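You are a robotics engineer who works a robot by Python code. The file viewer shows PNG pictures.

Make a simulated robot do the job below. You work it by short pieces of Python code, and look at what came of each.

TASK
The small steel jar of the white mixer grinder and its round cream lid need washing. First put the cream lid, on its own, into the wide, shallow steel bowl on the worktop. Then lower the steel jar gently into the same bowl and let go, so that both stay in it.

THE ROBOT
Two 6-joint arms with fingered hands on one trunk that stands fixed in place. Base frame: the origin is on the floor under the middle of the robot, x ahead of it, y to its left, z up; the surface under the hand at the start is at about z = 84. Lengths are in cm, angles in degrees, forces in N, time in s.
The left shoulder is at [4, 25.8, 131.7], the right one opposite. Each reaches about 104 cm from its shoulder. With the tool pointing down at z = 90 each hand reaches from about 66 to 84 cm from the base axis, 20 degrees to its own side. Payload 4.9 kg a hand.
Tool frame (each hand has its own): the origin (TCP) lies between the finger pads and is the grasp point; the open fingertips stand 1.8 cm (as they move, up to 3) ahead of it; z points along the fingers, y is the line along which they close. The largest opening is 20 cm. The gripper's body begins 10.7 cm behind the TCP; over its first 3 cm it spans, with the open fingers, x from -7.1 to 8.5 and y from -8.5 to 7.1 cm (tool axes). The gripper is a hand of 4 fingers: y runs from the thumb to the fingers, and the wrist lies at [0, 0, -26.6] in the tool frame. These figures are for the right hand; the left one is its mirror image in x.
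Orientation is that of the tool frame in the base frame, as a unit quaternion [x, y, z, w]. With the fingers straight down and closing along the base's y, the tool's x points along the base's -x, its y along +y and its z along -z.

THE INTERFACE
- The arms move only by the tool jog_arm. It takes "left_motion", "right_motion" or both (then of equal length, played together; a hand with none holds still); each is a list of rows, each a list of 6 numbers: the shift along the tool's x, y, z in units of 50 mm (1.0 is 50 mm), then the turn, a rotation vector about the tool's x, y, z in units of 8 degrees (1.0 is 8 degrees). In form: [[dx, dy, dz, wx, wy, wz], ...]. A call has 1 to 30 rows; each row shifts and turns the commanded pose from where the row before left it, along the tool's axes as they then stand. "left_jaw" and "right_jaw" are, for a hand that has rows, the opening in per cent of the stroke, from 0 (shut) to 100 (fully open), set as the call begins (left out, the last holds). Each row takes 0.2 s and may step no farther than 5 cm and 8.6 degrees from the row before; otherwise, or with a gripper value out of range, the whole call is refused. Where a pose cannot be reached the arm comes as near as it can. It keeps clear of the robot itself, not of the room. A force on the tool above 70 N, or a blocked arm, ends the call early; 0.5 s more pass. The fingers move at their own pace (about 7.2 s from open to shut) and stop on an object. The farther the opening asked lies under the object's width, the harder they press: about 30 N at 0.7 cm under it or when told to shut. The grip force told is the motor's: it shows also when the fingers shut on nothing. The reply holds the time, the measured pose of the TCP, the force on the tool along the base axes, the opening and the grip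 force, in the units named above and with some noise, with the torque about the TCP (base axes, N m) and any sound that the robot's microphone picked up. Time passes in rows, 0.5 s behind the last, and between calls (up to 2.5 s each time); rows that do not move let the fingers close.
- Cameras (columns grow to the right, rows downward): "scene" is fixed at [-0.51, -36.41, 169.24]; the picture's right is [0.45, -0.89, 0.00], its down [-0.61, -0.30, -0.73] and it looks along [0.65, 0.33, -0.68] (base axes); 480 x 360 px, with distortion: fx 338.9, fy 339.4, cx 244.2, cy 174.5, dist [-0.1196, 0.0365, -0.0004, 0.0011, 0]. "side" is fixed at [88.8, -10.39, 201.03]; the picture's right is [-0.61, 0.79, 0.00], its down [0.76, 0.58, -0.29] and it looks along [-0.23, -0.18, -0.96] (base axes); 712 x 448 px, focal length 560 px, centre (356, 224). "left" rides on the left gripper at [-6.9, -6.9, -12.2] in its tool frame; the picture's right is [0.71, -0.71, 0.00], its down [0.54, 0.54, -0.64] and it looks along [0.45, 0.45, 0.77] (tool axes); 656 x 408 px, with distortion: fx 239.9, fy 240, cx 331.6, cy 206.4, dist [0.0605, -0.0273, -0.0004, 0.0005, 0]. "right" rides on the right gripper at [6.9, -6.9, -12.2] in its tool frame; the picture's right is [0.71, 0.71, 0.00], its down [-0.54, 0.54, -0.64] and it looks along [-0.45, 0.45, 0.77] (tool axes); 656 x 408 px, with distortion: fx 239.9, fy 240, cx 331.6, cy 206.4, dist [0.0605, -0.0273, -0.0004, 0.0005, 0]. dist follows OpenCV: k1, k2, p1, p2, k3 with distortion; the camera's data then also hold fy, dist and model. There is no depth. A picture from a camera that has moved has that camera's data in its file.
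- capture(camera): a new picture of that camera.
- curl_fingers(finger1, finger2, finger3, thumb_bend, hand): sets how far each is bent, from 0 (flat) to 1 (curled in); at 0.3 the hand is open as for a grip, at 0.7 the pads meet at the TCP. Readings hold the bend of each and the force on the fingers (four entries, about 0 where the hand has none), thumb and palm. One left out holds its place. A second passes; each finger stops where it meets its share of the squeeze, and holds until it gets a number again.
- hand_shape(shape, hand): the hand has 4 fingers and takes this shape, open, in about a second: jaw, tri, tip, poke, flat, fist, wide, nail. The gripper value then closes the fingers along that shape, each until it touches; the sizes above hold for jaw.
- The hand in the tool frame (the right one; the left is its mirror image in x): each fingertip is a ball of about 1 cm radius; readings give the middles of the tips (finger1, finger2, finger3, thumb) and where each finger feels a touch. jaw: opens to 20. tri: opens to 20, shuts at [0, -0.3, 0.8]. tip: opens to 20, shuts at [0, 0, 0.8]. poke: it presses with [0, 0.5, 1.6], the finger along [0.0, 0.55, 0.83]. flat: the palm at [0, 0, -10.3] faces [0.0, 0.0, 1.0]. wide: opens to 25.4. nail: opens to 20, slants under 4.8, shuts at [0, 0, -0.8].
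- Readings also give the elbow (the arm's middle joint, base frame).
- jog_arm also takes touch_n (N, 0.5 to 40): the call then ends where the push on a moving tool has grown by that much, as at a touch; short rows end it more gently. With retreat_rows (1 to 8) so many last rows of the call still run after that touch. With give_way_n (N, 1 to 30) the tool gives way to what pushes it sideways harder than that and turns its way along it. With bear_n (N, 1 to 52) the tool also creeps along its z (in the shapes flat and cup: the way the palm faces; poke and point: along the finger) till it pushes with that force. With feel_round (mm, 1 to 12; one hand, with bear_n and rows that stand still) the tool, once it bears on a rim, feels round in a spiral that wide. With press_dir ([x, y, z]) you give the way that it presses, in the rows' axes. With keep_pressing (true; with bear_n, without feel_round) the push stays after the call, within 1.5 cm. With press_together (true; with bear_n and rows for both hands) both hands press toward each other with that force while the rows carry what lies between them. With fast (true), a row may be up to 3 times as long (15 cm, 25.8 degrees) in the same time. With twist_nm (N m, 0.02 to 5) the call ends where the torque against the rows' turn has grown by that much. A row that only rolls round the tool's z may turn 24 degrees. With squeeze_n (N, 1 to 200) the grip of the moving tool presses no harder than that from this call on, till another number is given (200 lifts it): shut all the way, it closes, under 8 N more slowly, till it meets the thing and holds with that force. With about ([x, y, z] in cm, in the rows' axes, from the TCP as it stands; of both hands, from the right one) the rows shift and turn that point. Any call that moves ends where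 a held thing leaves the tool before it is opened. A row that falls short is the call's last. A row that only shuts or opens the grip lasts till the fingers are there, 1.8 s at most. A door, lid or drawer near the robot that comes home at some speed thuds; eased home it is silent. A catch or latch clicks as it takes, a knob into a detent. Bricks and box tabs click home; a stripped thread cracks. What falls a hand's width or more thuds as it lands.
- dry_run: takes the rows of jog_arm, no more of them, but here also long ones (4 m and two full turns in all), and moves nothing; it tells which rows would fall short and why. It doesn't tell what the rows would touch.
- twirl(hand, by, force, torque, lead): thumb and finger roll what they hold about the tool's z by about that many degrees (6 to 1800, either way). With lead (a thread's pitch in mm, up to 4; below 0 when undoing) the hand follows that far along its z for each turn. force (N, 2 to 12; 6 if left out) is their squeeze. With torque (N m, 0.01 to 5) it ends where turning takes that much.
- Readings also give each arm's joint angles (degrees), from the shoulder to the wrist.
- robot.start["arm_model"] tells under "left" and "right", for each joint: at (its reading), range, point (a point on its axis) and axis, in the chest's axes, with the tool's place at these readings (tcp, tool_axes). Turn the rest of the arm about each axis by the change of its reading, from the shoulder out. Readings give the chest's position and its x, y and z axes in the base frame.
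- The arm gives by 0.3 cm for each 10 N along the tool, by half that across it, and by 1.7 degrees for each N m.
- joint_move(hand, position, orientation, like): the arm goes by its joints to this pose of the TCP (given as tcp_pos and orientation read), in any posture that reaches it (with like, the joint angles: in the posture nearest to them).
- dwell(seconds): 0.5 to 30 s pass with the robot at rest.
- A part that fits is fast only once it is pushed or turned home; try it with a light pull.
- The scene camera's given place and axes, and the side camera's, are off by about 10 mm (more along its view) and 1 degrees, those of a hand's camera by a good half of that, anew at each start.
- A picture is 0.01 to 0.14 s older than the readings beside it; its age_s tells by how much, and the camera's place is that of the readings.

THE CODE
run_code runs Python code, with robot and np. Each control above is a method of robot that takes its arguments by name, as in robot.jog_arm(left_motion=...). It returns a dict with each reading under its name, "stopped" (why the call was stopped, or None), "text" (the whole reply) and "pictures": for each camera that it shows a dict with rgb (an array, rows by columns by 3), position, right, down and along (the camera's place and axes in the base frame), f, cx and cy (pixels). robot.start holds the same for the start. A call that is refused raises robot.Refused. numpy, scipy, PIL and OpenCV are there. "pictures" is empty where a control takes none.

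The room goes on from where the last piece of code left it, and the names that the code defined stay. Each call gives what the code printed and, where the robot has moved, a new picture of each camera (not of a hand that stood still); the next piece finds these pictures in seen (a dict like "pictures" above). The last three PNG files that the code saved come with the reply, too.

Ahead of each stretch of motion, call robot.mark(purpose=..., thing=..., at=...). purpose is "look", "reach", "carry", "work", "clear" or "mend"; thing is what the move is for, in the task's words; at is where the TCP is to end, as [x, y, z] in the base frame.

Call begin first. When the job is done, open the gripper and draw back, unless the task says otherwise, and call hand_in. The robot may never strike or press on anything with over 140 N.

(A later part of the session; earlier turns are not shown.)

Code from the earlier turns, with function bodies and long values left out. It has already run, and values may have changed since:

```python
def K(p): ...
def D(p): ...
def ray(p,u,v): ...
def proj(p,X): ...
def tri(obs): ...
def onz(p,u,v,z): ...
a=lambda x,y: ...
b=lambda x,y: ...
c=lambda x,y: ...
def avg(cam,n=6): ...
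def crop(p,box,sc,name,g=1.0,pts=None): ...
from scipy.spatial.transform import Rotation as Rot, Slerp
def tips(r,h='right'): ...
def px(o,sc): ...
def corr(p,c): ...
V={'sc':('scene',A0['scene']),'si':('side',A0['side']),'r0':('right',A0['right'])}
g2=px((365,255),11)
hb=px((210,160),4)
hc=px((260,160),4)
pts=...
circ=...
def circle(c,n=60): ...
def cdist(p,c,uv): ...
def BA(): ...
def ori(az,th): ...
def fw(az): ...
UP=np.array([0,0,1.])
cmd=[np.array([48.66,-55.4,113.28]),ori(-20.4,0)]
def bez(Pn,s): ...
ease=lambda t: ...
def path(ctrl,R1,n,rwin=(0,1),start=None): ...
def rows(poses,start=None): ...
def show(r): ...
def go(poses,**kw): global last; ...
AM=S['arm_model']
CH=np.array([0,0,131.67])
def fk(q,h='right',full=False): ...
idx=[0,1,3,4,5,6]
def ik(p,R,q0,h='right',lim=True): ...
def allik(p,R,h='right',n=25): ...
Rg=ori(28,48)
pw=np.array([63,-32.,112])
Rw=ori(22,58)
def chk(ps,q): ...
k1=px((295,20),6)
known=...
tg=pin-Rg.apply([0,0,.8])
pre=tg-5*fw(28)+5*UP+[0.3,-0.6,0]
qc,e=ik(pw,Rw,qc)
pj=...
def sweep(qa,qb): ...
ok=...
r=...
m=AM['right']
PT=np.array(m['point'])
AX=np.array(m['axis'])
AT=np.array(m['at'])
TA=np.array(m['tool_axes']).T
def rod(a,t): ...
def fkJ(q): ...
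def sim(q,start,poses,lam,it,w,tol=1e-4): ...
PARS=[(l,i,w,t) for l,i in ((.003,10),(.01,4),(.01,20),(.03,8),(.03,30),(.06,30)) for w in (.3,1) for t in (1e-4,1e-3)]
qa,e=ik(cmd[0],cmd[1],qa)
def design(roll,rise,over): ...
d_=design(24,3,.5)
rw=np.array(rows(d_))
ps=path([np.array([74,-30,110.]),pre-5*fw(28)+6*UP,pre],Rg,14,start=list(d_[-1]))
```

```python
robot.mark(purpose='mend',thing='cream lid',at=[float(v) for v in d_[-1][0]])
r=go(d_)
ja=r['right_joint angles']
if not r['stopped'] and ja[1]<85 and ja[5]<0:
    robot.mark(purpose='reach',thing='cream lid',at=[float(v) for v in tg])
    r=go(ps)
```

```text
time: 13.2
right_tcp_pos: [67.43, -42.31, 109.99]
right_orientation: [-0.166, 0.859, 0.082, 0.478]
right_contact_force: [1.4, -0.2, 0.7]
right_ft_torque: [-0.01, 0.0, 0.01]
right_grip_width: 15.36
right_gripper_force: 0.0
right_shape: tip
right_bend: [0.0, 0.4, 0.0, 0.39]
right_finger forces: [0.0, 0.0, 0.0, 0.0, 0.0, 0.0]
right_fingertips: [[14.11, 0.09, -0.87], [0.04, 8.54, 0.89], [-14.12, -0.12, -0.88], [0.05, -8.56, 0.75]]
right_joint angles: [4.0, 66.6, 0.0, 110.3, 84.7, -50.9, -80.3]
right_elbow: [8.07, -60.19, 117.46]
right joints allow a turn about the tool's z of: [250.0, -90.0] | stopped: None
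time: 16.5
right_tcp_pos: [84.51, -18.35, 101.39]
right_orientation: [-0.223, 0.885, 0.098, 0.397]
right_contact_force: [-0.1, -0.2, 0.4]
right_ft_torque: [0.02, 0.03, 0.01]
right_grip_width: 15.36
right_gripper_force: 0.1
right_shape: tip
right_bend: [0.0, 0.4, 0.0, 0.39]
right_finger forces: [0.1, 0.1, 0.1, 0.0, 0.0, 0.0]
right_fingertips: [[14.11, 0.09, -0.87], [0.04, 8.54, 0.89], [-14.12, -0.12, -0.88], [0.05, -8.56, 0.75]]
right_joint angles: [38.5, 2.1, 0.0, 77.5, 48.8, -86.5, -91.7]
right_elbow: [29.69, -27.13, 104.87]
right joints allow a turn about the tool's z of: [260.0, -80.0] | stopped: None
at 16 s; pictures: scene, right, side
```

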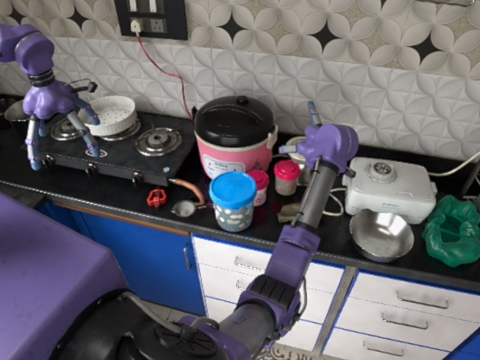

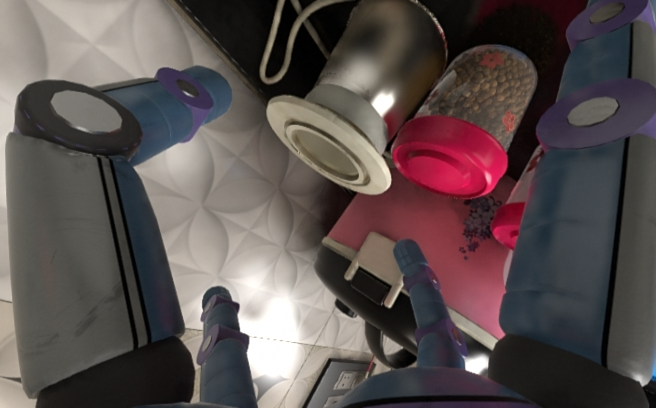

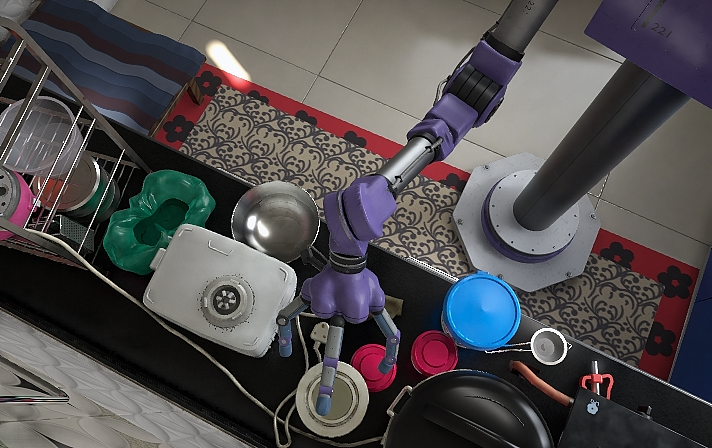

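```python
A2={k:avg(k,4) for k in ('scene','side','right')};r2=r
C,G,W=BA();L=G['lidrim']
ov=[(circle(L),(255,0,0)),(circle(L-[0,0,.8,0]),(255,255,0)),(circle(G['jarbase']),(0,255,0)),(circle([L[0],L[1],92.7,4.4]),(0,0,255)),(tips(r2),(0,255,255))]
crop(corr(A2['right'],C['right']),(240,0,470,290),4,'a.png',.8,ov)
crop(corr(A2['side'],C['side']),(260,300,430,448),6,'b.png',.8,ov)
crop(corr(A2['scene'],C['scene']),(335,185,435,275),10,'c.png',.7)
```

```text
{'scene': array([0.58, 0.86, 1.69, 0.3 , 0.03, 0.62]), 'side': array([ 0.31, -0.16,  0.94,  0.62, -0.06,  0.07]), 'right': array([-0.24, -0.04,  0.4 , -0.24,  0.56,  0.02])} rms 0.6553745359885992 2.8099324906393774
lid [ 90.37 -14.45  96.57]
coupler [ 88.75 -40.52  98.46]
cl1 [ 66.77 -25.4   84.31]
cl2 [ 66.26 -15.36  84.76]
pink [ 81.24 -11.78  93.84]
blue [61.47 -2.11 98.2 ]
d1 [ 61.93 -38.96  79.16]
d2 [ 62.72 -43.3   78.79]
d3 [ 61.68 -38.73  11.21]
d4 [ 62.41 -43.41  11.56]
ha [ 81.2   -5.17 105.19]
hb [ 86.    -5.62 105.26]
lidrim [ 90.25 -14.46  96.62   6.48]
bowl [ 70.38 -45.37  90.86   9.02]
jarbase [ 90.19 -14.52  84.14   5.52]
at 16 s; pictures: a.png, b.png, c.png
```

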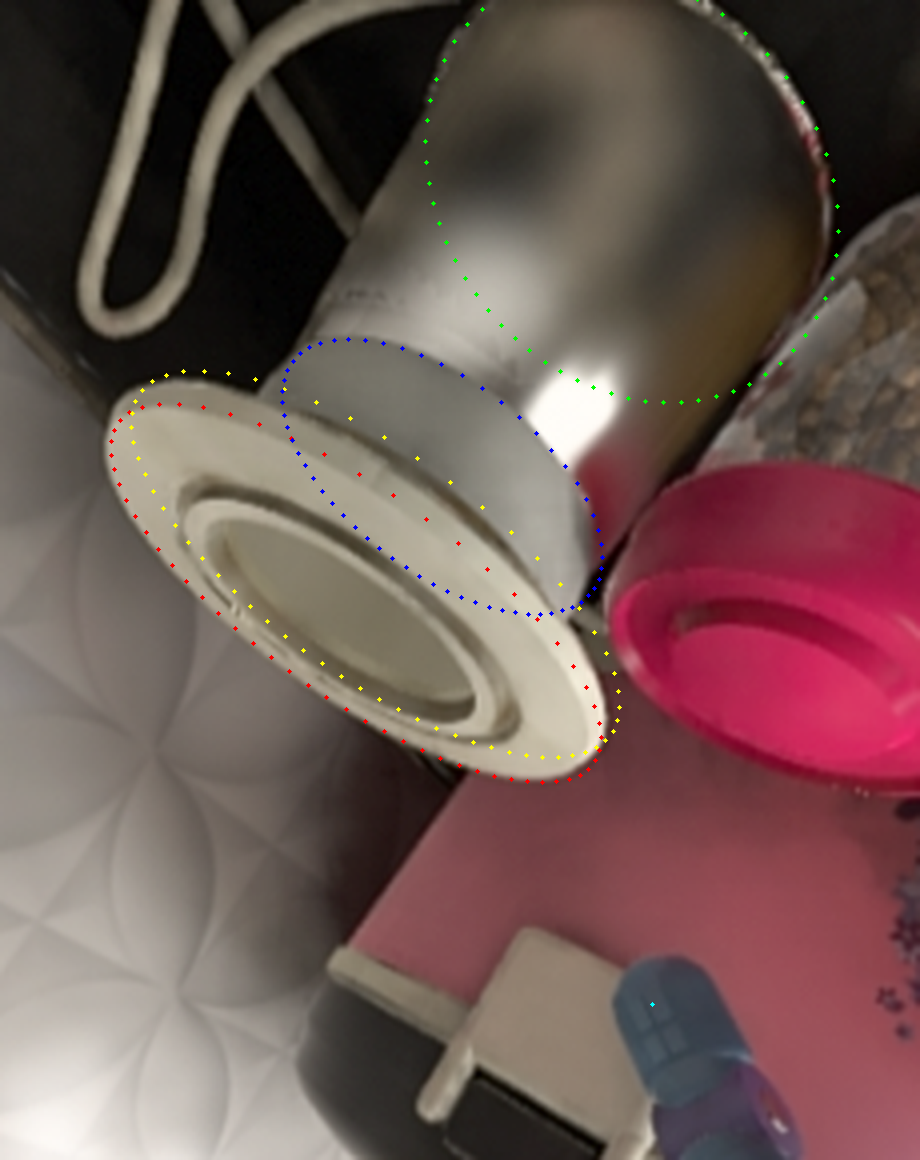

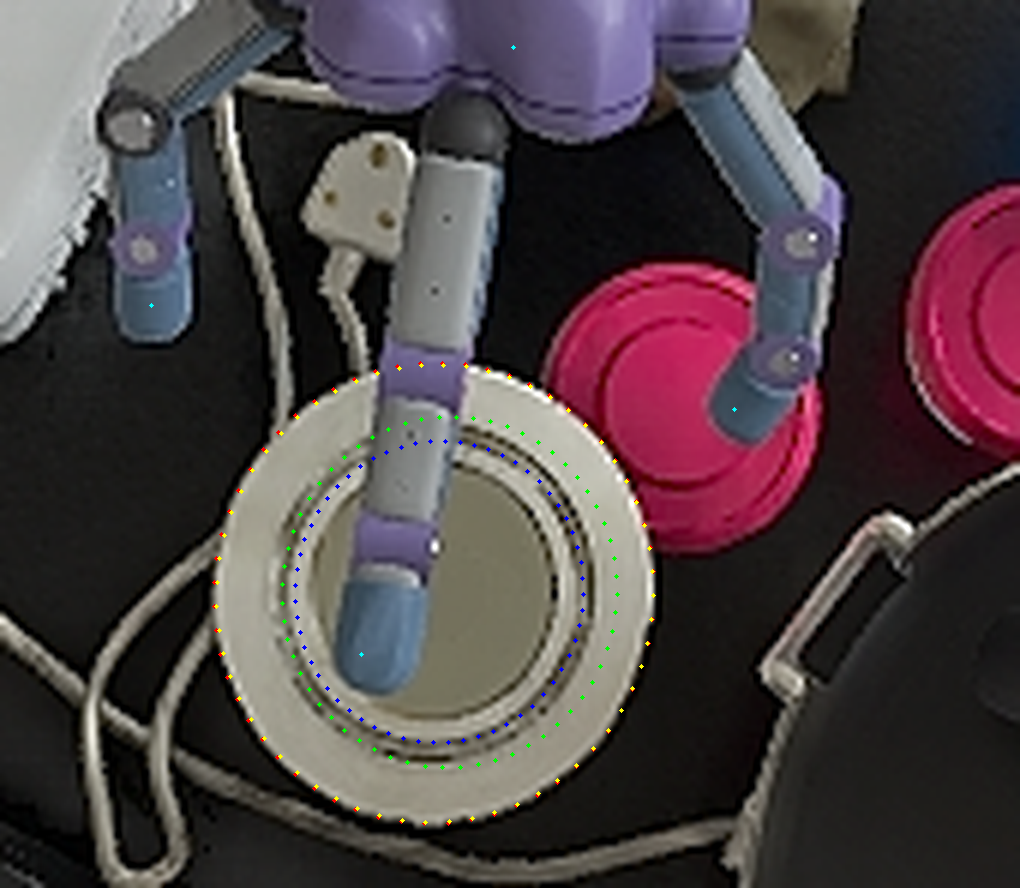

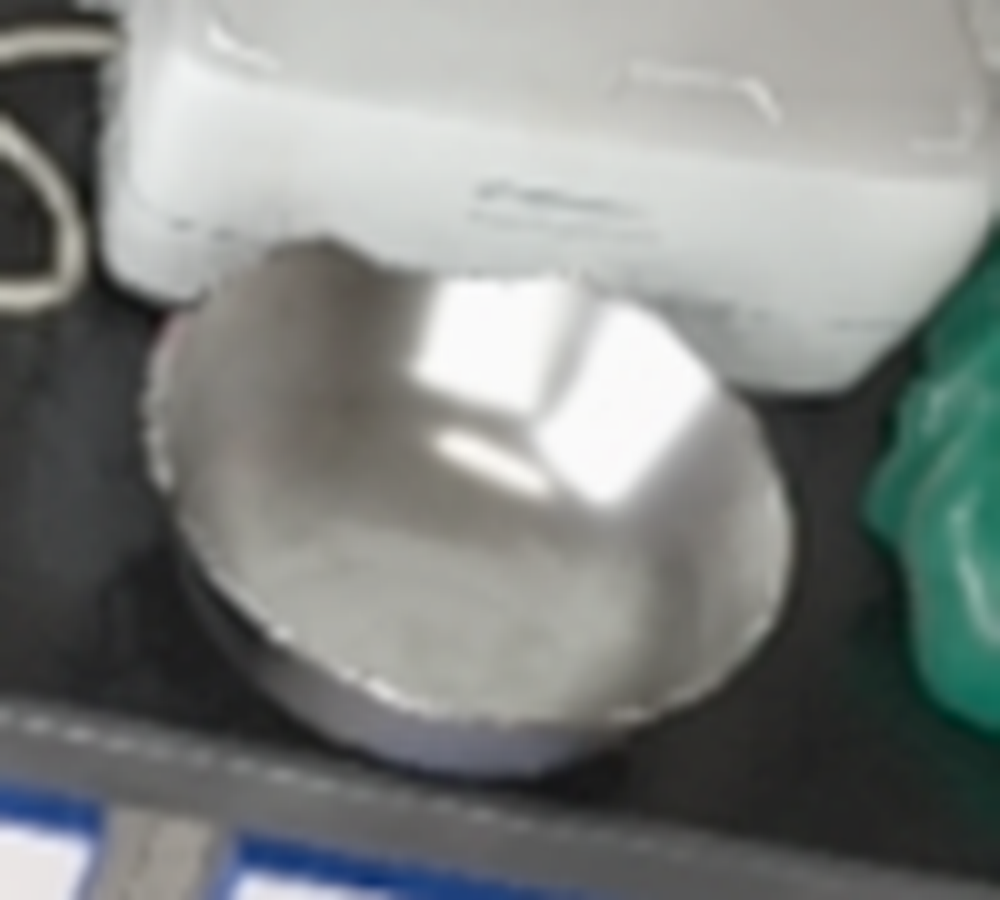

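```python
V['r2']=('right',A2['right']);n1=px((240,0),4);n2=px((260,300),6);T2=tips(r2)
known+=[('si',T2[3],n2(153,307),.6),('si',T2[1],n2(746,408),.6),('si',T2[2],n2(378,654),.8),('r2',T2[1],n1(661,1003),1)]
circ['lidrim'][1].extend([('r2',n1(*q)) for q in [(106,445),(135,515),(190,578),(300,677),(400,735),(480,768),(550,779)]])
pts['hb'].append(('r2',n1(432,1108)))
circ['jarbase'][1].extend([('r2',n1(*q)) for q in [(437,65),(465,22),(720,15),(780,75),(820,155),(832,220)]])
circ['ring']=([90.3,-14.5,92.7,4.4],[('r2',n1(*q)) for q in [(295,352),(345,337),(420,352),(485,392),(540,445),(580,500),(592,550)]]+[('r1',k1(*q)) for q in [(245,357),(300,367),(365,415),(410,480)]]+[('r0',g2(*q)) for q in [(290,548),(400,510),(500,515)]])
C,G,W=BA();L=G['lidrim']
assert np.linalg.norm(L[:3]-[90.3,-14.55,96.6])<.5
pin=np.array([L[0],L[1],L[2]-.42])-1.1*fw(28);tg=pin-Rg.apply([0,0,.8]);print(tg)
robot.mark(purpose='reach',thing='cream lid',at=[float(v) for v in tg])
r=go(path([tg-2*fw(28)+1.5*UP,tg],Rg,8),touch_n=6)
```

```text
{'scene': array([0.47, 0.83, 1.65, 0.28, 0.1 , 0.63]), 'side': array([ 0.1 , -0.15,  0.95,  0.63,  0.03,  0.24]), 'right': array([-0.27, -0.03,  0.36, -0.18,  0.55,  0.1 ])} rms 0.6841229425037039 2.9790655917140287
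lid [ 90.41 -14.53  96.56]
coupler [ 88.74 -40.62  98.46]
cl1 [ 66.79 -25.43  84.29]
cl2 [ 66.3  -15.39  84.74]
pink [ 81.29 -11.83  93.84]
blue [61.55 -2.12 98.11]
d1 [ 61.9  -39.    79.17]
d2 [ 62.68 -43.35  78.8 ]
d3 [ 61.52 -38.84  11.56]
d4 [ 62.22 -43.5   11.93]
ha [ 81.27  -5.21 105.17]
hb [ 86.06  -5.66 105.17]
lidrim [ 90.32 -14.58  96.57   6.5 ]
bowl [ 70.36 -45.42  90.87   9.03]
jarbase [ 90.41 -14.49  83.96   5.53]
ring [ 90.34 -14.71  92.72   4.26]
[ 88.81964604 -15.3741527   96.68524259]
time: 19.9
right_tcp_pos: [88.79, -15.37, 96.68]
right_orientation: [-0.223, 0.885, 0.098, 0.397]
right_contact_force: [-0.6, 0.7, -0.4]
right_ft_torque: [-0.05, 0.02, 0.01]
right_grip_width: 15.36
right_gripper_force: 0.1
right_shape: tip
right_bend: [0.0, 0.4, 0.0, 0.39]
right_finger forces: [0.0, 0.1, 0.1, 0.0, 0.1, 0.0]
right_fingertips: [[14.11, 0.09, -0.87], [0.04, 8.54, 0.89], [-14.12, -0.12, -0.88], [0.05, -8.56, 0.75]]
right_joint angles: [43.6, -1.2, 0.0, 61.8, 42.4, -73.7, -99.7]
right_elbow: [32.15, -24.62, 107.01]
right joints allow a turn about the tool's z of: [270.0, -70.0] | stopped: None
at 20 s; pictures: scene, right, side
```

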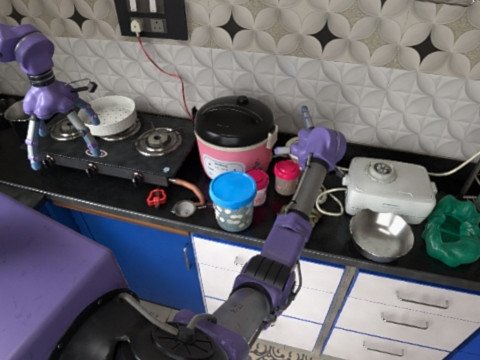

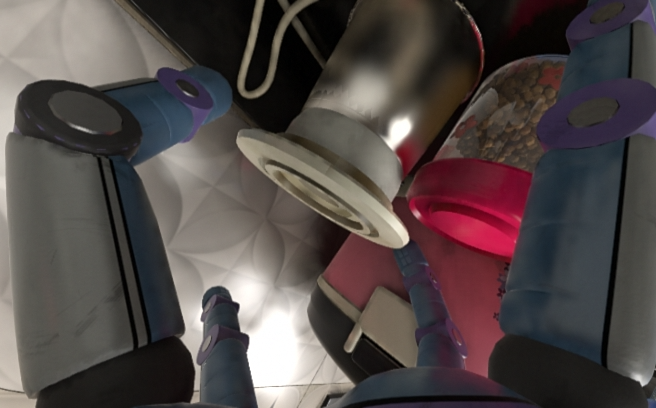

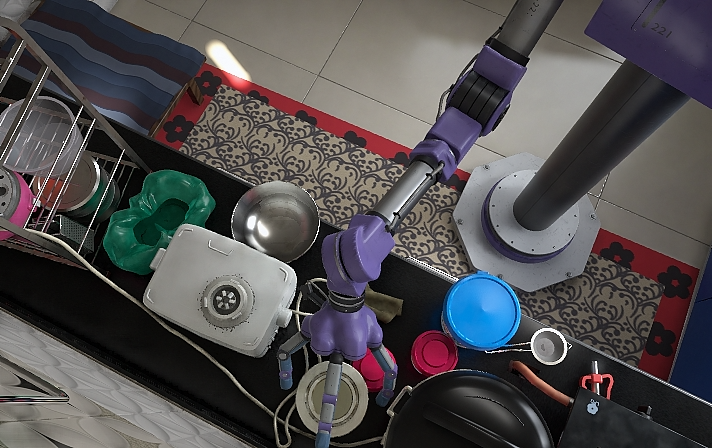

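```python
A3={k:avg(k,3) for k in ('side','right')};r3=r;T3=tips(r3)
line=np.array([T3[1]+(T3[3]-T3[1])*t for t in np.linspace(0,1,18)])
ov=[(circle(L),(255,0,0)),(circle(L-[0,0,.5,0]),(255,255,0)),(line,(0,255,255))]
crop(corr(A3['right'],C['right']),(160,40,460,290),4,'a.png',.7,ov)
crop(corr(A3['side'],C['side']),(260,320,430,448),6,'b.png',.8,ov)
```

```text
at 20 s; pictures: a.png, b.png
```

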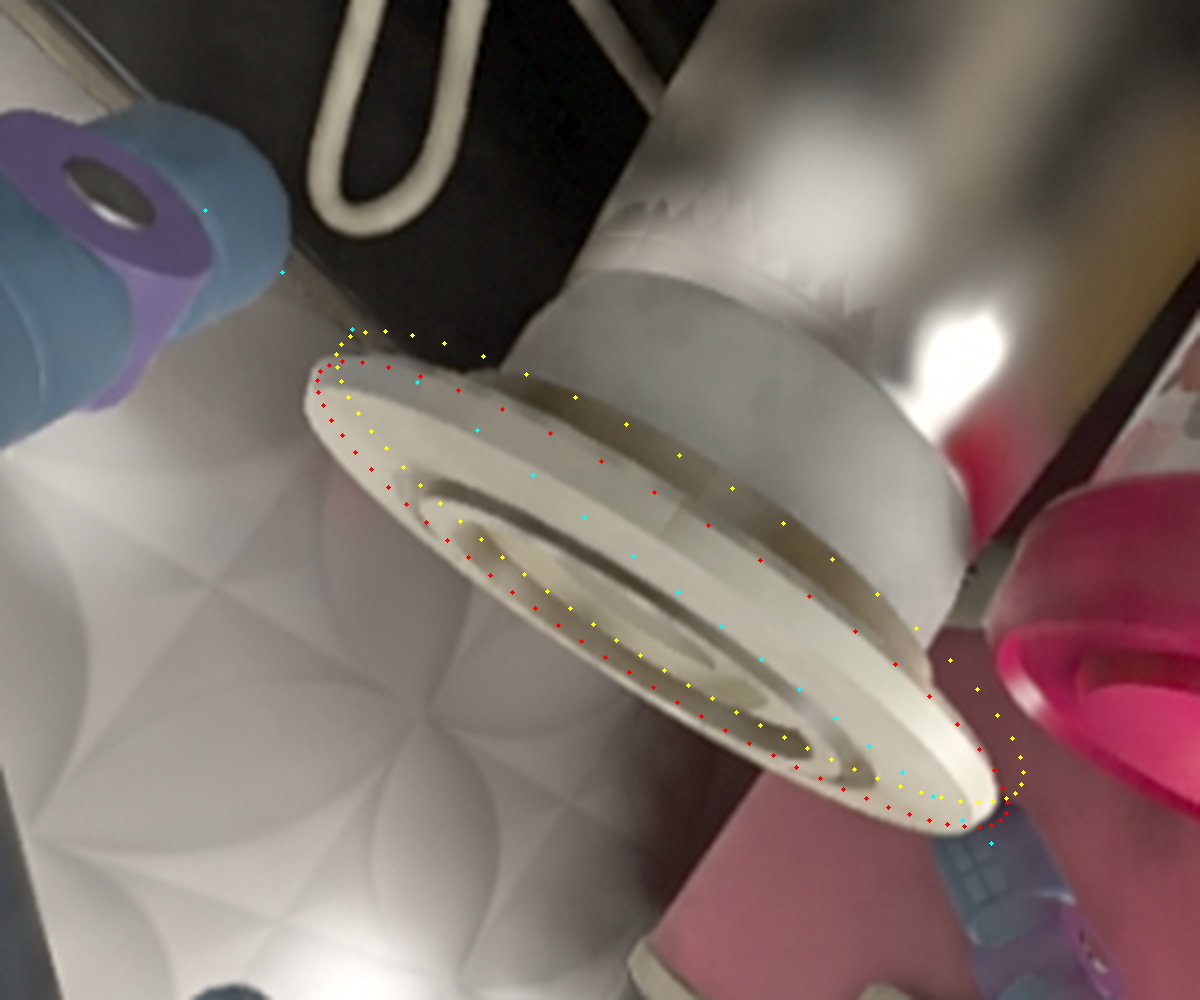

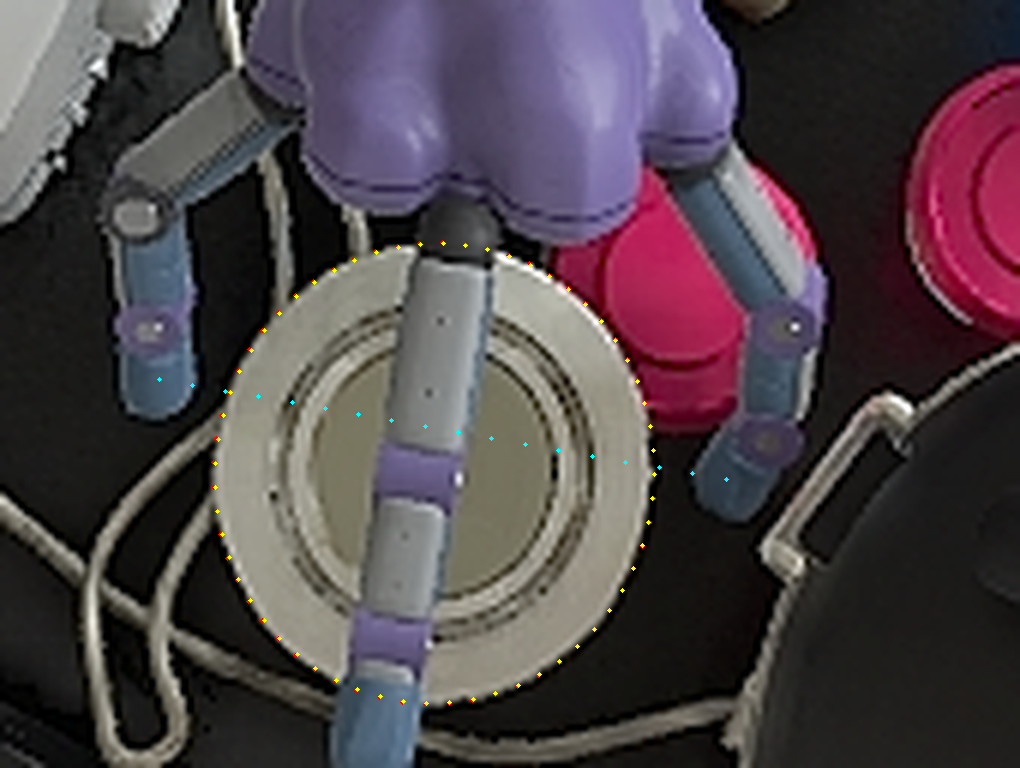

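```python
tg2=tg+0.35*UP+0.1*fw(28-90)
robot.mark(purpose='reach',thing='cream lid',at=[float(v) for v in tg2])
r=go([(tg2,Rg)]*7,right_jaw=0,squeeze_n=10)
```

```text
time: 21.8
right_tcp_pos: [88.78, -15.33, 97.06]
right_orientation: [-0.222, 0.885, 0.097, 0.397]
right_contact_force: [-1.3, -0.3, -0.6]
right_mean force: [-0.13, 0.16, 0.13]
right_ft_torque: [-0.03, 0.04, 0.02]
right_grip_width: 11.97
right_gripper_force: 10.1
right_shape: tip
right_bend: [0.0, 0.46, 0.0, 0.46]
right_finger forces: [0.0, 5.6, 0.0, 0.1, 5.1, 0.0]
right_fingertips: [[13.87, 0.01, -0.73], [0.01, 6.92, 0.75], [-13.88, 0.05, -0.78], [0.0, -7.03, 0.87]]
right_touch: [-, [-0.25, 6.22, 0.9], -, [-0.16, -6.29, 0.96]]
right_joint angles: [43.8, -1.1, 0.0, 62.0, 42.5, -74.1, -99.4]
right_elbow: [32.15, -24.87, 107.3]
right joints allow a turn about the tool's z of: [270.0, -70.0] | stopped: None
at 22 s; pictures: scene, right, side
```

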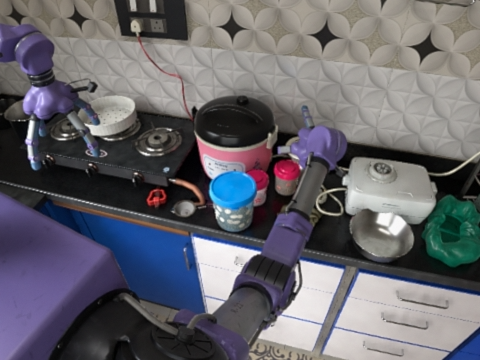

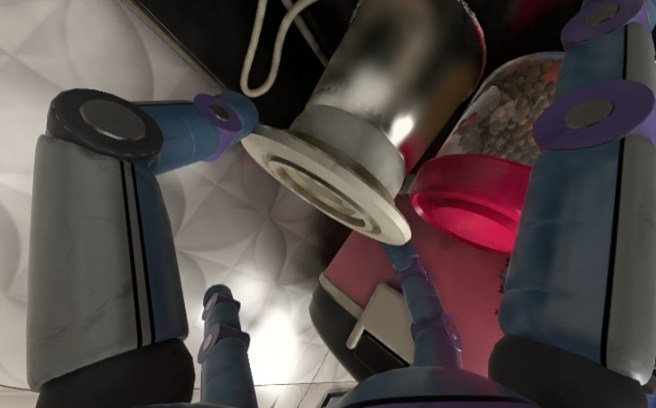

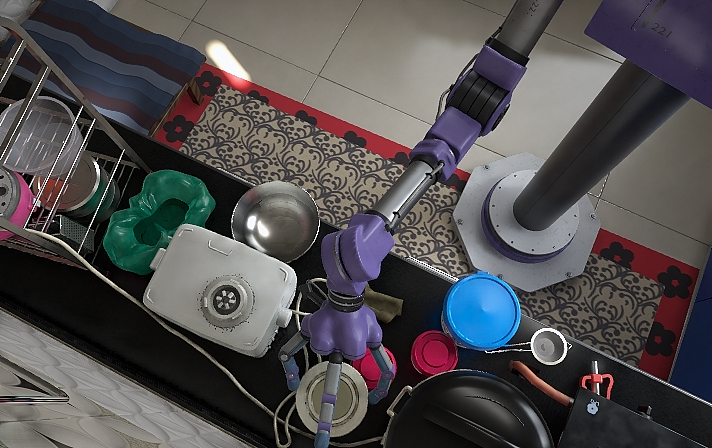

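```python
sb=seen['side'];rb=seen['right']
B=G['bowl']
robot.mark(purpose='carry',thing='cream lid',at=[69.0,-45.7,90.5])
r=go(path([tg2+2*UP,tg2+4*UP-0.4*fw(40)],Rg,6))
ov=[(circle(L),(255,0,0))]
crop(corr(sb,C['side']),(260,320,430,448),6,'a.png',.8,ov)
crop(corr(robot.capture(camera='right')['pictures']['right'],C['right']),(160,0,460,290),3,'b.png',.7)
```

```text
time: 23.5
right_tcp_pos: [88.47, -15.74, 101.08]
right_orientation: [-0.222, 0.885, 0.098, 0.398]
right_contact_force: [-1.1, 0.1, -0.9]
right_ft_torque: [0.0, -0.01, 0.03]
right_grip_width: 11.86
right_gripper_force: 10.2
right_shape: tip
right_bend: [0.23, 0.47, 0.23, 0.46]
right_finger forces: [0.0, 9.1, 0.1, 0.1, 9.3, 0.0]
right_fingertips: [[12.04, -0.06, 0.41], [0.01, 6.92, 0.75], [-12.05, -0.06, 0.47], [0.0, -7.03, 0.87]]
right_touch: [-, [-0.2, 6.19, 0.95], -, [-0.17, -6.23, 0.89]]
right_joint angles: [45.0, -0.9, 0.0, 66.0, 44.0, -80.1, -95.3]
right_elbow: [32.45, -25.35, 107.88]
right joints allow a turn about the tool's z of: [260.0, -70.0] | stopped: None
at 23 s; pictures: scene, right, side, a.png, b.png
```

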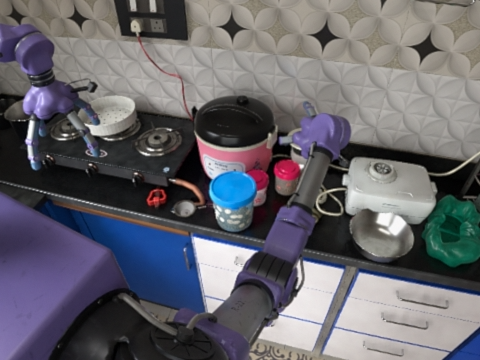

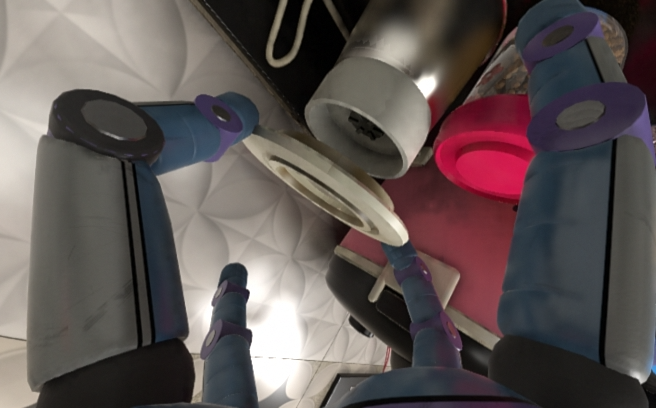

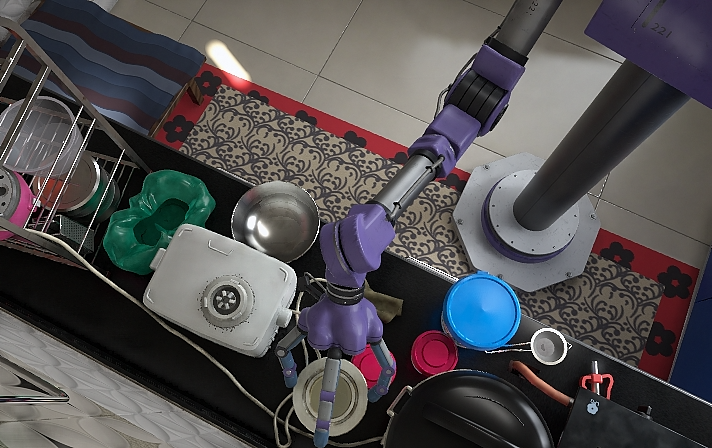

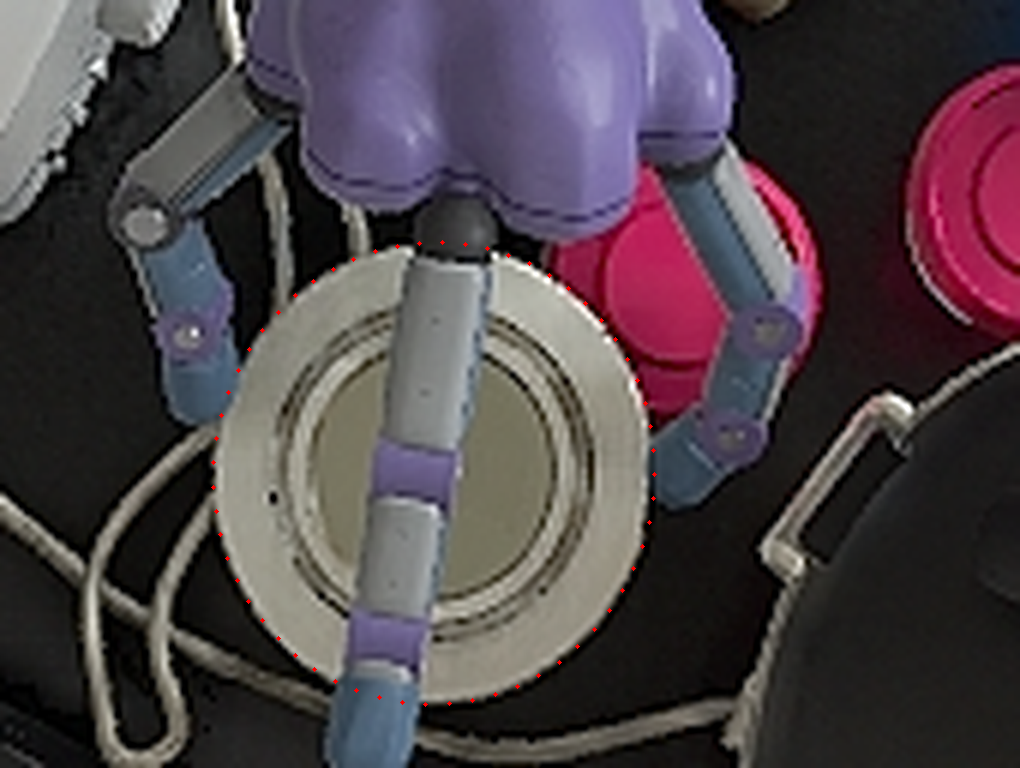

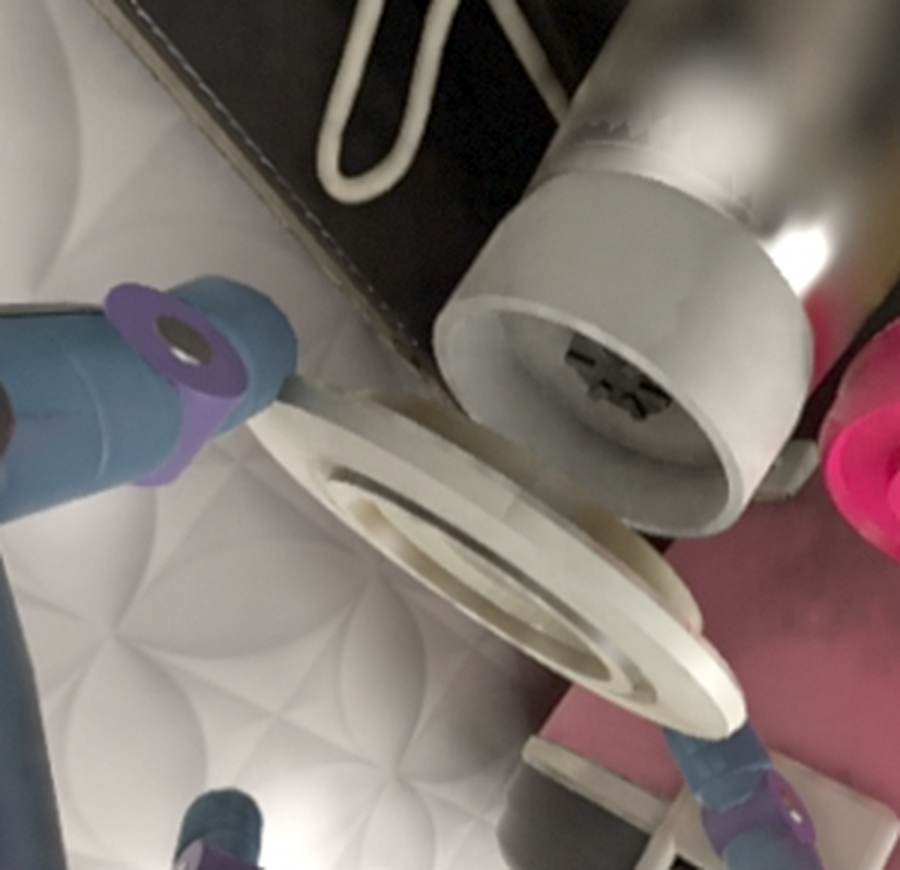

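```python
A4={k:avg(k,3) for k in ('side','right')};r4=r
Rt=Rot.from_quat(r4['right_orientation']);pt=np.array(r4['right_tcp_pos'])
ov=[(pt+Rt.apply([[-x,0,.8] for x in (8,9,10,11)]+[[x,0,.8] for x in (8,9,10,11)]+[[-12.05,0,.45]]),(0,255,255)),(circle([90.35,-14.6,96.2,4.15]),(255,0,0))]
crop(corr(A4['right'],C['right']),(0,0,656,408),2,'a.png',.7,ov)
w2=corr(A2['scene'],C['scene']);s2=px((335,185),10)
print('top mark',tri([(w2,*s2(630,68)),(W['si'],*hb(72,378)),(W['r0'],*hc(178,474))]),tri([(w2,*s2(755,85)),(W['si'],*px((130,160),3)(238,262)),(W['r0'],*hc(97,470))]))
for q in [(0,285),(150,340),(305,415)]: print('mixer front',onz(W['si'],*hb(*q),95.5))
for q in [(0,30),(170,108),(450,245),(780,397)]: print('edge',onz(W['si'],*hb(*q),84))
```

```text
top mark (array([ 81.83, -46.51,  96.84]), [0.22, 0.04, 0.21]) (array([ 82.98, -50.28,  96.78]), [0.03, 0.02, 0.03])
mixer front [ 80.39 -52.85  95.5 ]
mixer front [ 78.05 -45.2   95.5 ]
mixer front [ 76.36 -36.85  95.5 ]
edge [ 68.32 -67.57  84.  ]
edge [ 66.08 -56.9   84.  ]
edge [ 62.89 -39.53  84.  ]
edge [ 58.86 -20.23  84.  ]
at 23 s; pictures: a.png
```

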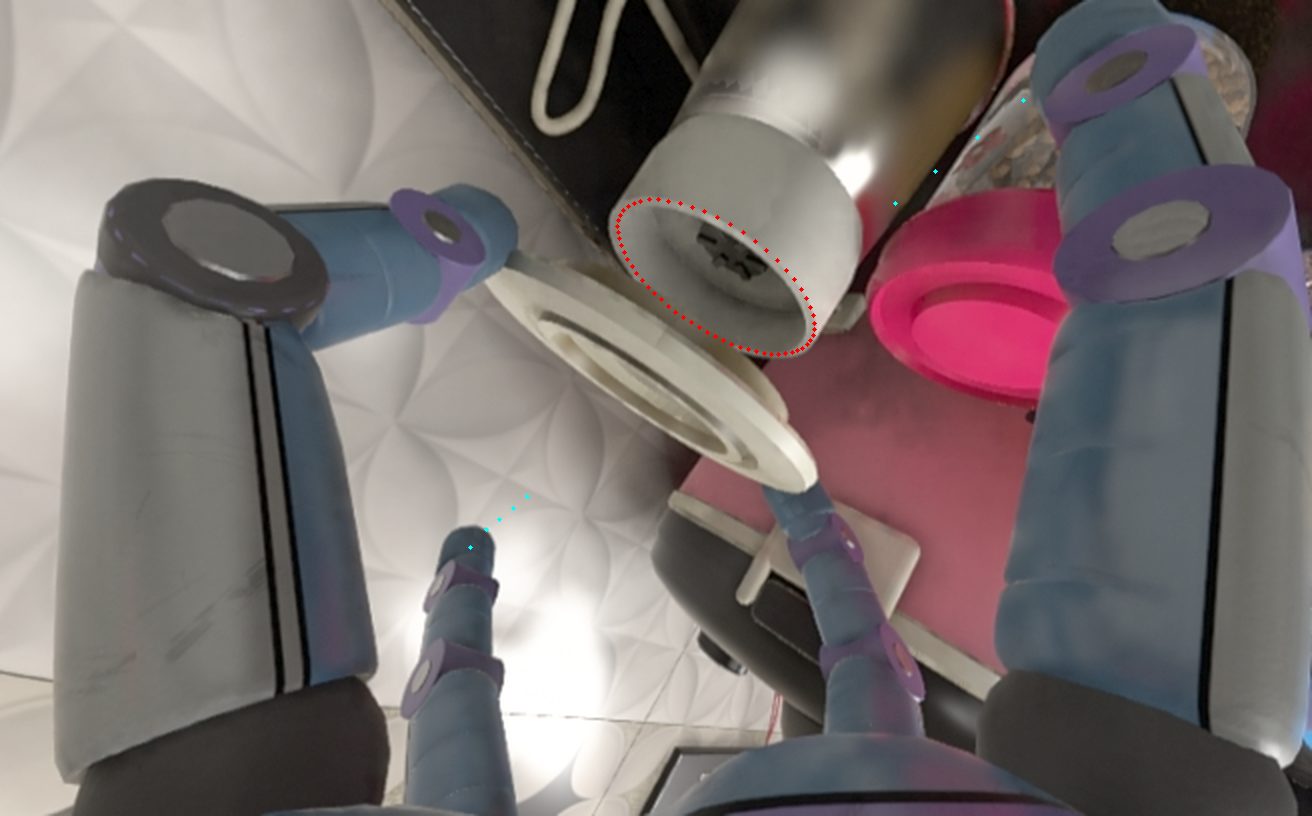

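```python
Bc=np.array([B[0],B[1],0]);nM=np.array([.970,.243,0]);tM=np.array([-.243,.970,0])
prof=np.array([[0,84.2],[4.5,84.25],[5.8,84.6],[6.6,85.2],[7.5,86.9],[8.3,88.8],[8.98,90.87]])
def seg(a,b,n=6): return np.linspace(a,b,n)
profd=np.vstack([seg(prof[i],prof[i+1],12) for i in range(len(prof)-1)])
def box(X,lo,hi):
    d=np.maximum(np.array(lo)-X,X-np.array(hi));return np.linalg.norm(np.maximum(d,0),axis=1)+np.minimum(d.max(1),0)
def cyl(X,c,r_,z0,z1): return box(np.c_[np.linalg.norm(X[:,:2]-c,axis=1),X[:,2]],[-r_,z0],[r_,z1])
cord=np.vstack([seg([82,-31,92.5],[78,-27,91.5]),seg([78,-27,91.5],[74.5,-25,89]),seg([74.5,-25,89],[72,-30,86])])
OB={'bowl':lambda X:np.linalg.norm(np.c_[np.linalg.norm(X[:,:2]-Bc[:2],axis=1),X[:,2]][:,None]-profd,axis=2).min(1),
'mixer':lambda X:box(np.c_[(X-Bc)@nM,(X-Bc)@tM,X[:,2]],[7.45,-15,84],[27,10.5,96.9]),
'counter':lambda X:box(np.c_[(X-Bc)@[.9835,.1806,0],X[:,2]],[-6.5,0],[60,84]),
'pink':lambda X:cyl(X,[81.3,-11.85],4.3,84,94.2),'cooker':lambda X:np.minimum(box(X,[80.8,-6,99],[86.6,0,105.6]),cyl(X,[85.3,10.2],15,84,106)),
'cord':lambda X:np.linalg.norm(X[:,None]-cord,axis=2).min(1)-.5,'plug':lambda X:cyl(X,[82.2,-24.5],2.3,84,87.5)}
def finger(d,r_,z):
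    dip=np.interp(r_,[3.5,5,7,8.55,11,12,14.2],[5,6.3,7.9,9,10.7,11.5,13.1]);pip=np.interp(r_,[3.5,5,7,8.55,11,12,14.2],[7.4,8.1,8.7,9,9.2,9.4,10])
    dz=z-np.sqrt(max(2.0**2-(dip-r_)**2,.1))
    Q=np.vstack([seg([r_,z,1],[dip,dz,1.1],4),seg([dip,dz,1.1],[pip,-5.2,1.2]),seg([pip,-5.2,1.2],[5,-10.7,1.2])])
    return np.c_[Q[:,:1]*np.array(d),Q[:,1:]]
def hand(r1_,rp,r3_):
    zz=lambda r_:np.interp(r_,[11,12,14.2],[.8,.45,-1])
    t=np.linspace(0,2*np.pi,16,endpoint=False)
    return np.vstack([finger([1,0],r1_,zz(r1_)),finger([0,1],rp,.8),finger([-1,0],r3_,zz(r3_)),finger([0,-1],rp,.8),np.c_[6.3*np.cos(t),6.3*np.sin(t),t*0-12.7,t*0+2.2],[[7.3,-7.3,-13,2.3]]])
lidc=Rg.inv().apply(np.array([L[0],L[1],96.65])-tg2)
lidT=np.vstack([np.c_[Rg.inv().apply(circle([0,0,0,6.3],36))+lidc,np.full(36,.2)],np.c_[Rg.inv().apply(circle([0,0,-.9,4.9],24))+lidc,np.full(24,.2)]])
def clear(p,R,Hs,obs=None):
    X=p+R.apply(Hs[:,:3]);return {k:round(float((f(X)-Hs[:,3]).min()),1) for k,f in (obs or OB).items()}
def rep(ps,*Hs,lim=3):
    for p,R in ps: print(p.round(1),[{k:v for k,v in clear(p,R,H).items() if v<lim} for H in Hs])
AZ=14
def atbowl(x,z,th):
    R=ori(AZ,th);return Bc+x*fw(AZ)+z*UP-R.apply([0,0,.8]),R
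pb,Rb=atbowl(-1.5,93,46)
ps=path([cmd[0]+[-3,-2,9],np.array([68,-28,109.]),pb-3.5*fw(AZ)+[0,-2,16],pb-2.5*fw(AZ)+8*UP,pb],Rb,22,(0.1,.8))
rep(ps,hand(12,7,12),lidT)
print(chk(ps,np.array(r['right_joint angles']))[::3].round(0))
print();rep([atbowl(-1,91.8,36),atbowl(-.6,90.8,26),atbowl(-.3,90,16),atbowl(-.2,89.6,14),atbowl(-.2,89.2,14)],hand(12,7,3.6),hand(12,7.5,3.6),lidT)
print(robot.dry_run(right_motion=rows(ps+[atbowl(-1,91.8,36),atbowl(-.6,90.8,26),atbowl(-.2,89.4,14)]))['text'].split('\n')[0]);rw=np.array(rows(ps));print(np.linalg.norm(rw[:,:3],axis=1).max())
```

```text
[ 88.5 -15.8 101.3] [{'pink': 2.3, 'cooker': 2.1}, {}]
[ 88.1 -16.  102. ] [{'pink': 2.5, 'cooker': 2.3}, {}]
[ 87.5 -16.4 103.1] [{'pink': 2.9, 'cooker': 2.7}, {}]
[ 86.3 -17.2 104.3] [{}, {}]
[ 84.7 -18.5 105.5] [{}, {}]
[ 82.5 -20.3 106.5] [{}, {}]
[ 80.  -22.6 107.3] [{}, {}]
[ 77.3 -25.6 107.9] [{}, {}]
[ 74.6 -28.9 108.1] [{}, {}]
[ 72.2 -32.5 107.9] [{}, {}]
[ 70.1 -36.  107.4] [{}, {}]
[ 68.6 -39.1 106.6] [{}, {}]
[ 67.5 -41.8 105.4] [{}, {}]
[ 66.9 -43.8 103.9] [{}, {}]
[ 66.7 -45.1 102.2] [{'bowl': 2.5}, {}]
[ 66.8 -45.8 100.4] [{'bowl': 1.6}, {}]
[ 67.1 -46.1  98.6] [{'bowl': 1.6}, {'mixer': 2.8}]
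[ 67.4 -46.2  97. ] [{'bowl': 1.8}, {'mixer': 2.3}]
[ 67.8 -46.1  95.6] [{'bowl': 2.0}, {'mixer': 1.9}]
[ 68.1 -46.   94.5] [{'bowl': 2.2}, {'mixer': 1.6}]
[ 68.3 -45.9  93.8] [{'bowl': 2.0, 'counter': 2.7}, {'mixer': 1.4}]
[ 68.3 -45.9  93.6] [{'bowl': 1.8, 'counter': 2.6}, {'mixer': 1.4}]
[[  45.   -1.    0.   66.   44.  -81.  -95.    0.]
 [  43.    1.    0.   74.   47.  -88.  -90.    0.]
 [  36.    7.    0.   91.   56. -100.  -79.    0.]
 [  26.   27.    0.  105.   71. -100.  -69.    0.]
 [  13.   50.    0.  108.   79.  -80.  -69.    0.]
 [   6.   55.    0.  105.   78.  -69.  -73.    0.]
 [   6.   48.    0.  100.   73.  -67.  -79.    0.]
 [   7.   45.    0.   98.   71.  -67.  -82.    0.]]

[ 68.9 -45.8  92.4] [{'bowl': 1.1}, {'bowl': 0.7}, {'bowl': 2.2, 'mixer': 1.0}]
[ 69.4 -45.7  91.5] [{'bowl': 0.6, 'mixer': 2.9}, {'bowl': 0.2, 'mixer': 2.9}, {'bowl': 1.4, 'mixer': 0.9}]
[ 69.9 -45.5  90.8] [{'bowl': 0.2, 'mixer': 1.2}, {'bowl': -0.1, 'mixer': 1.2}, {'bowl': 0.7, 'mixer': 1.2, 'counter': 2.0}]
[ 70.  -45.5  90.4] [{'bowl': 0.1, 'mixer': 0.7}, {'bowl': -0.2, 'mixer': 0.7}, {'bowl': 0.5, 'mixer': 1.2, 'counter': 1.4}]
[ 70.  -45.5  90. ] [{'bowl': -0.1, 'mixer': 0.7}, {'bowl': -0.4, 'mixer': 0.7}, {'bowl': 0.1, 'mixer': 1.2, 'counter': 1.0}]
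every row is in reach
0.8618892317365389
at 23 s; pictures: scene, side
```

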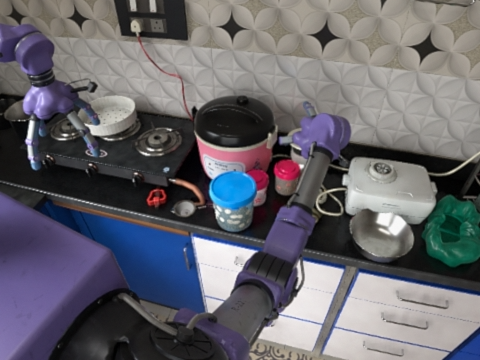

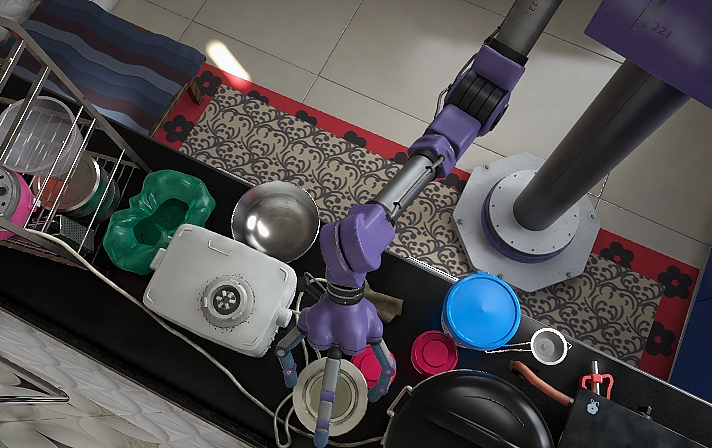

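```python
ps=path([cmd[0]+[-3,-2,9],np.array([68,-28,109.]),pb-3.5*fw(AZ)+[0,-2,16],pb-3*fw(AZ)+8*UP,pb],Rb,26,(0.1,.8))
robot.mark(purpose='carry',thing='cream lid',at=[70.0,-45.5,90.4])
r=go(ps)
A5={k:avg(k,3) for k in ('side','right','scene')};r5=r
Rt=Rot.from_quat(r['right_orientation']);pt=np.array(r['right_tcp_pos'])
ov=[(circle(B),(255,0,0)),(tips(r),(0,255,255)),(pt+Rt.apply(lidT[:36,:3]),(0,255,0))]
crop(corr(A5['right'],C['right']),(0,0,656,408),2,'a.png',.7,ov)
crop(corr(A5['side'],C['side']),(205,140,365,290),6,'b.png',.8,ov)
```

```text
time: 29.0
right_tcp_pos: [68.28, -45.84, 93.59]
right_orientation: [-0.114, 0.914, 0.046, 0.388]
right_contact_force: [-0.1, -0.5, -1.3]
right_ft_torque: [0.05, 0.03, 0.03]
right_grip_width: 13.63
right_gripper_force: 10.1
right_shape: tip
right_bend: [0.26, 0.46, 0.27, 0.41]
right_finger forces: [0.0, 9.5, 0.0, 0.0, 9.5, 0.0]
right_fingertips: [[11.43, -0.03, 0.54], [0.01, 6.92, 0.75], [-11.49, -0.03, 0.67], [0.0, -7.03, 0.87]]
right_touch: [-, [-0.16, 6.13, 0.83], -, [-0.14, -6.3, 0.91]]
right_joint angles: [6.9, 44.6, 0.0, 97.8, 71.0, -66.9, -81.6]
right_elbow: [10.52, -52.26, 105.54]
right joints allow a turn about the tool's z of: [250.0, -90.0] | stopped: None
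at 29 s; pictures: scene, right, side, a.png, b.png
```

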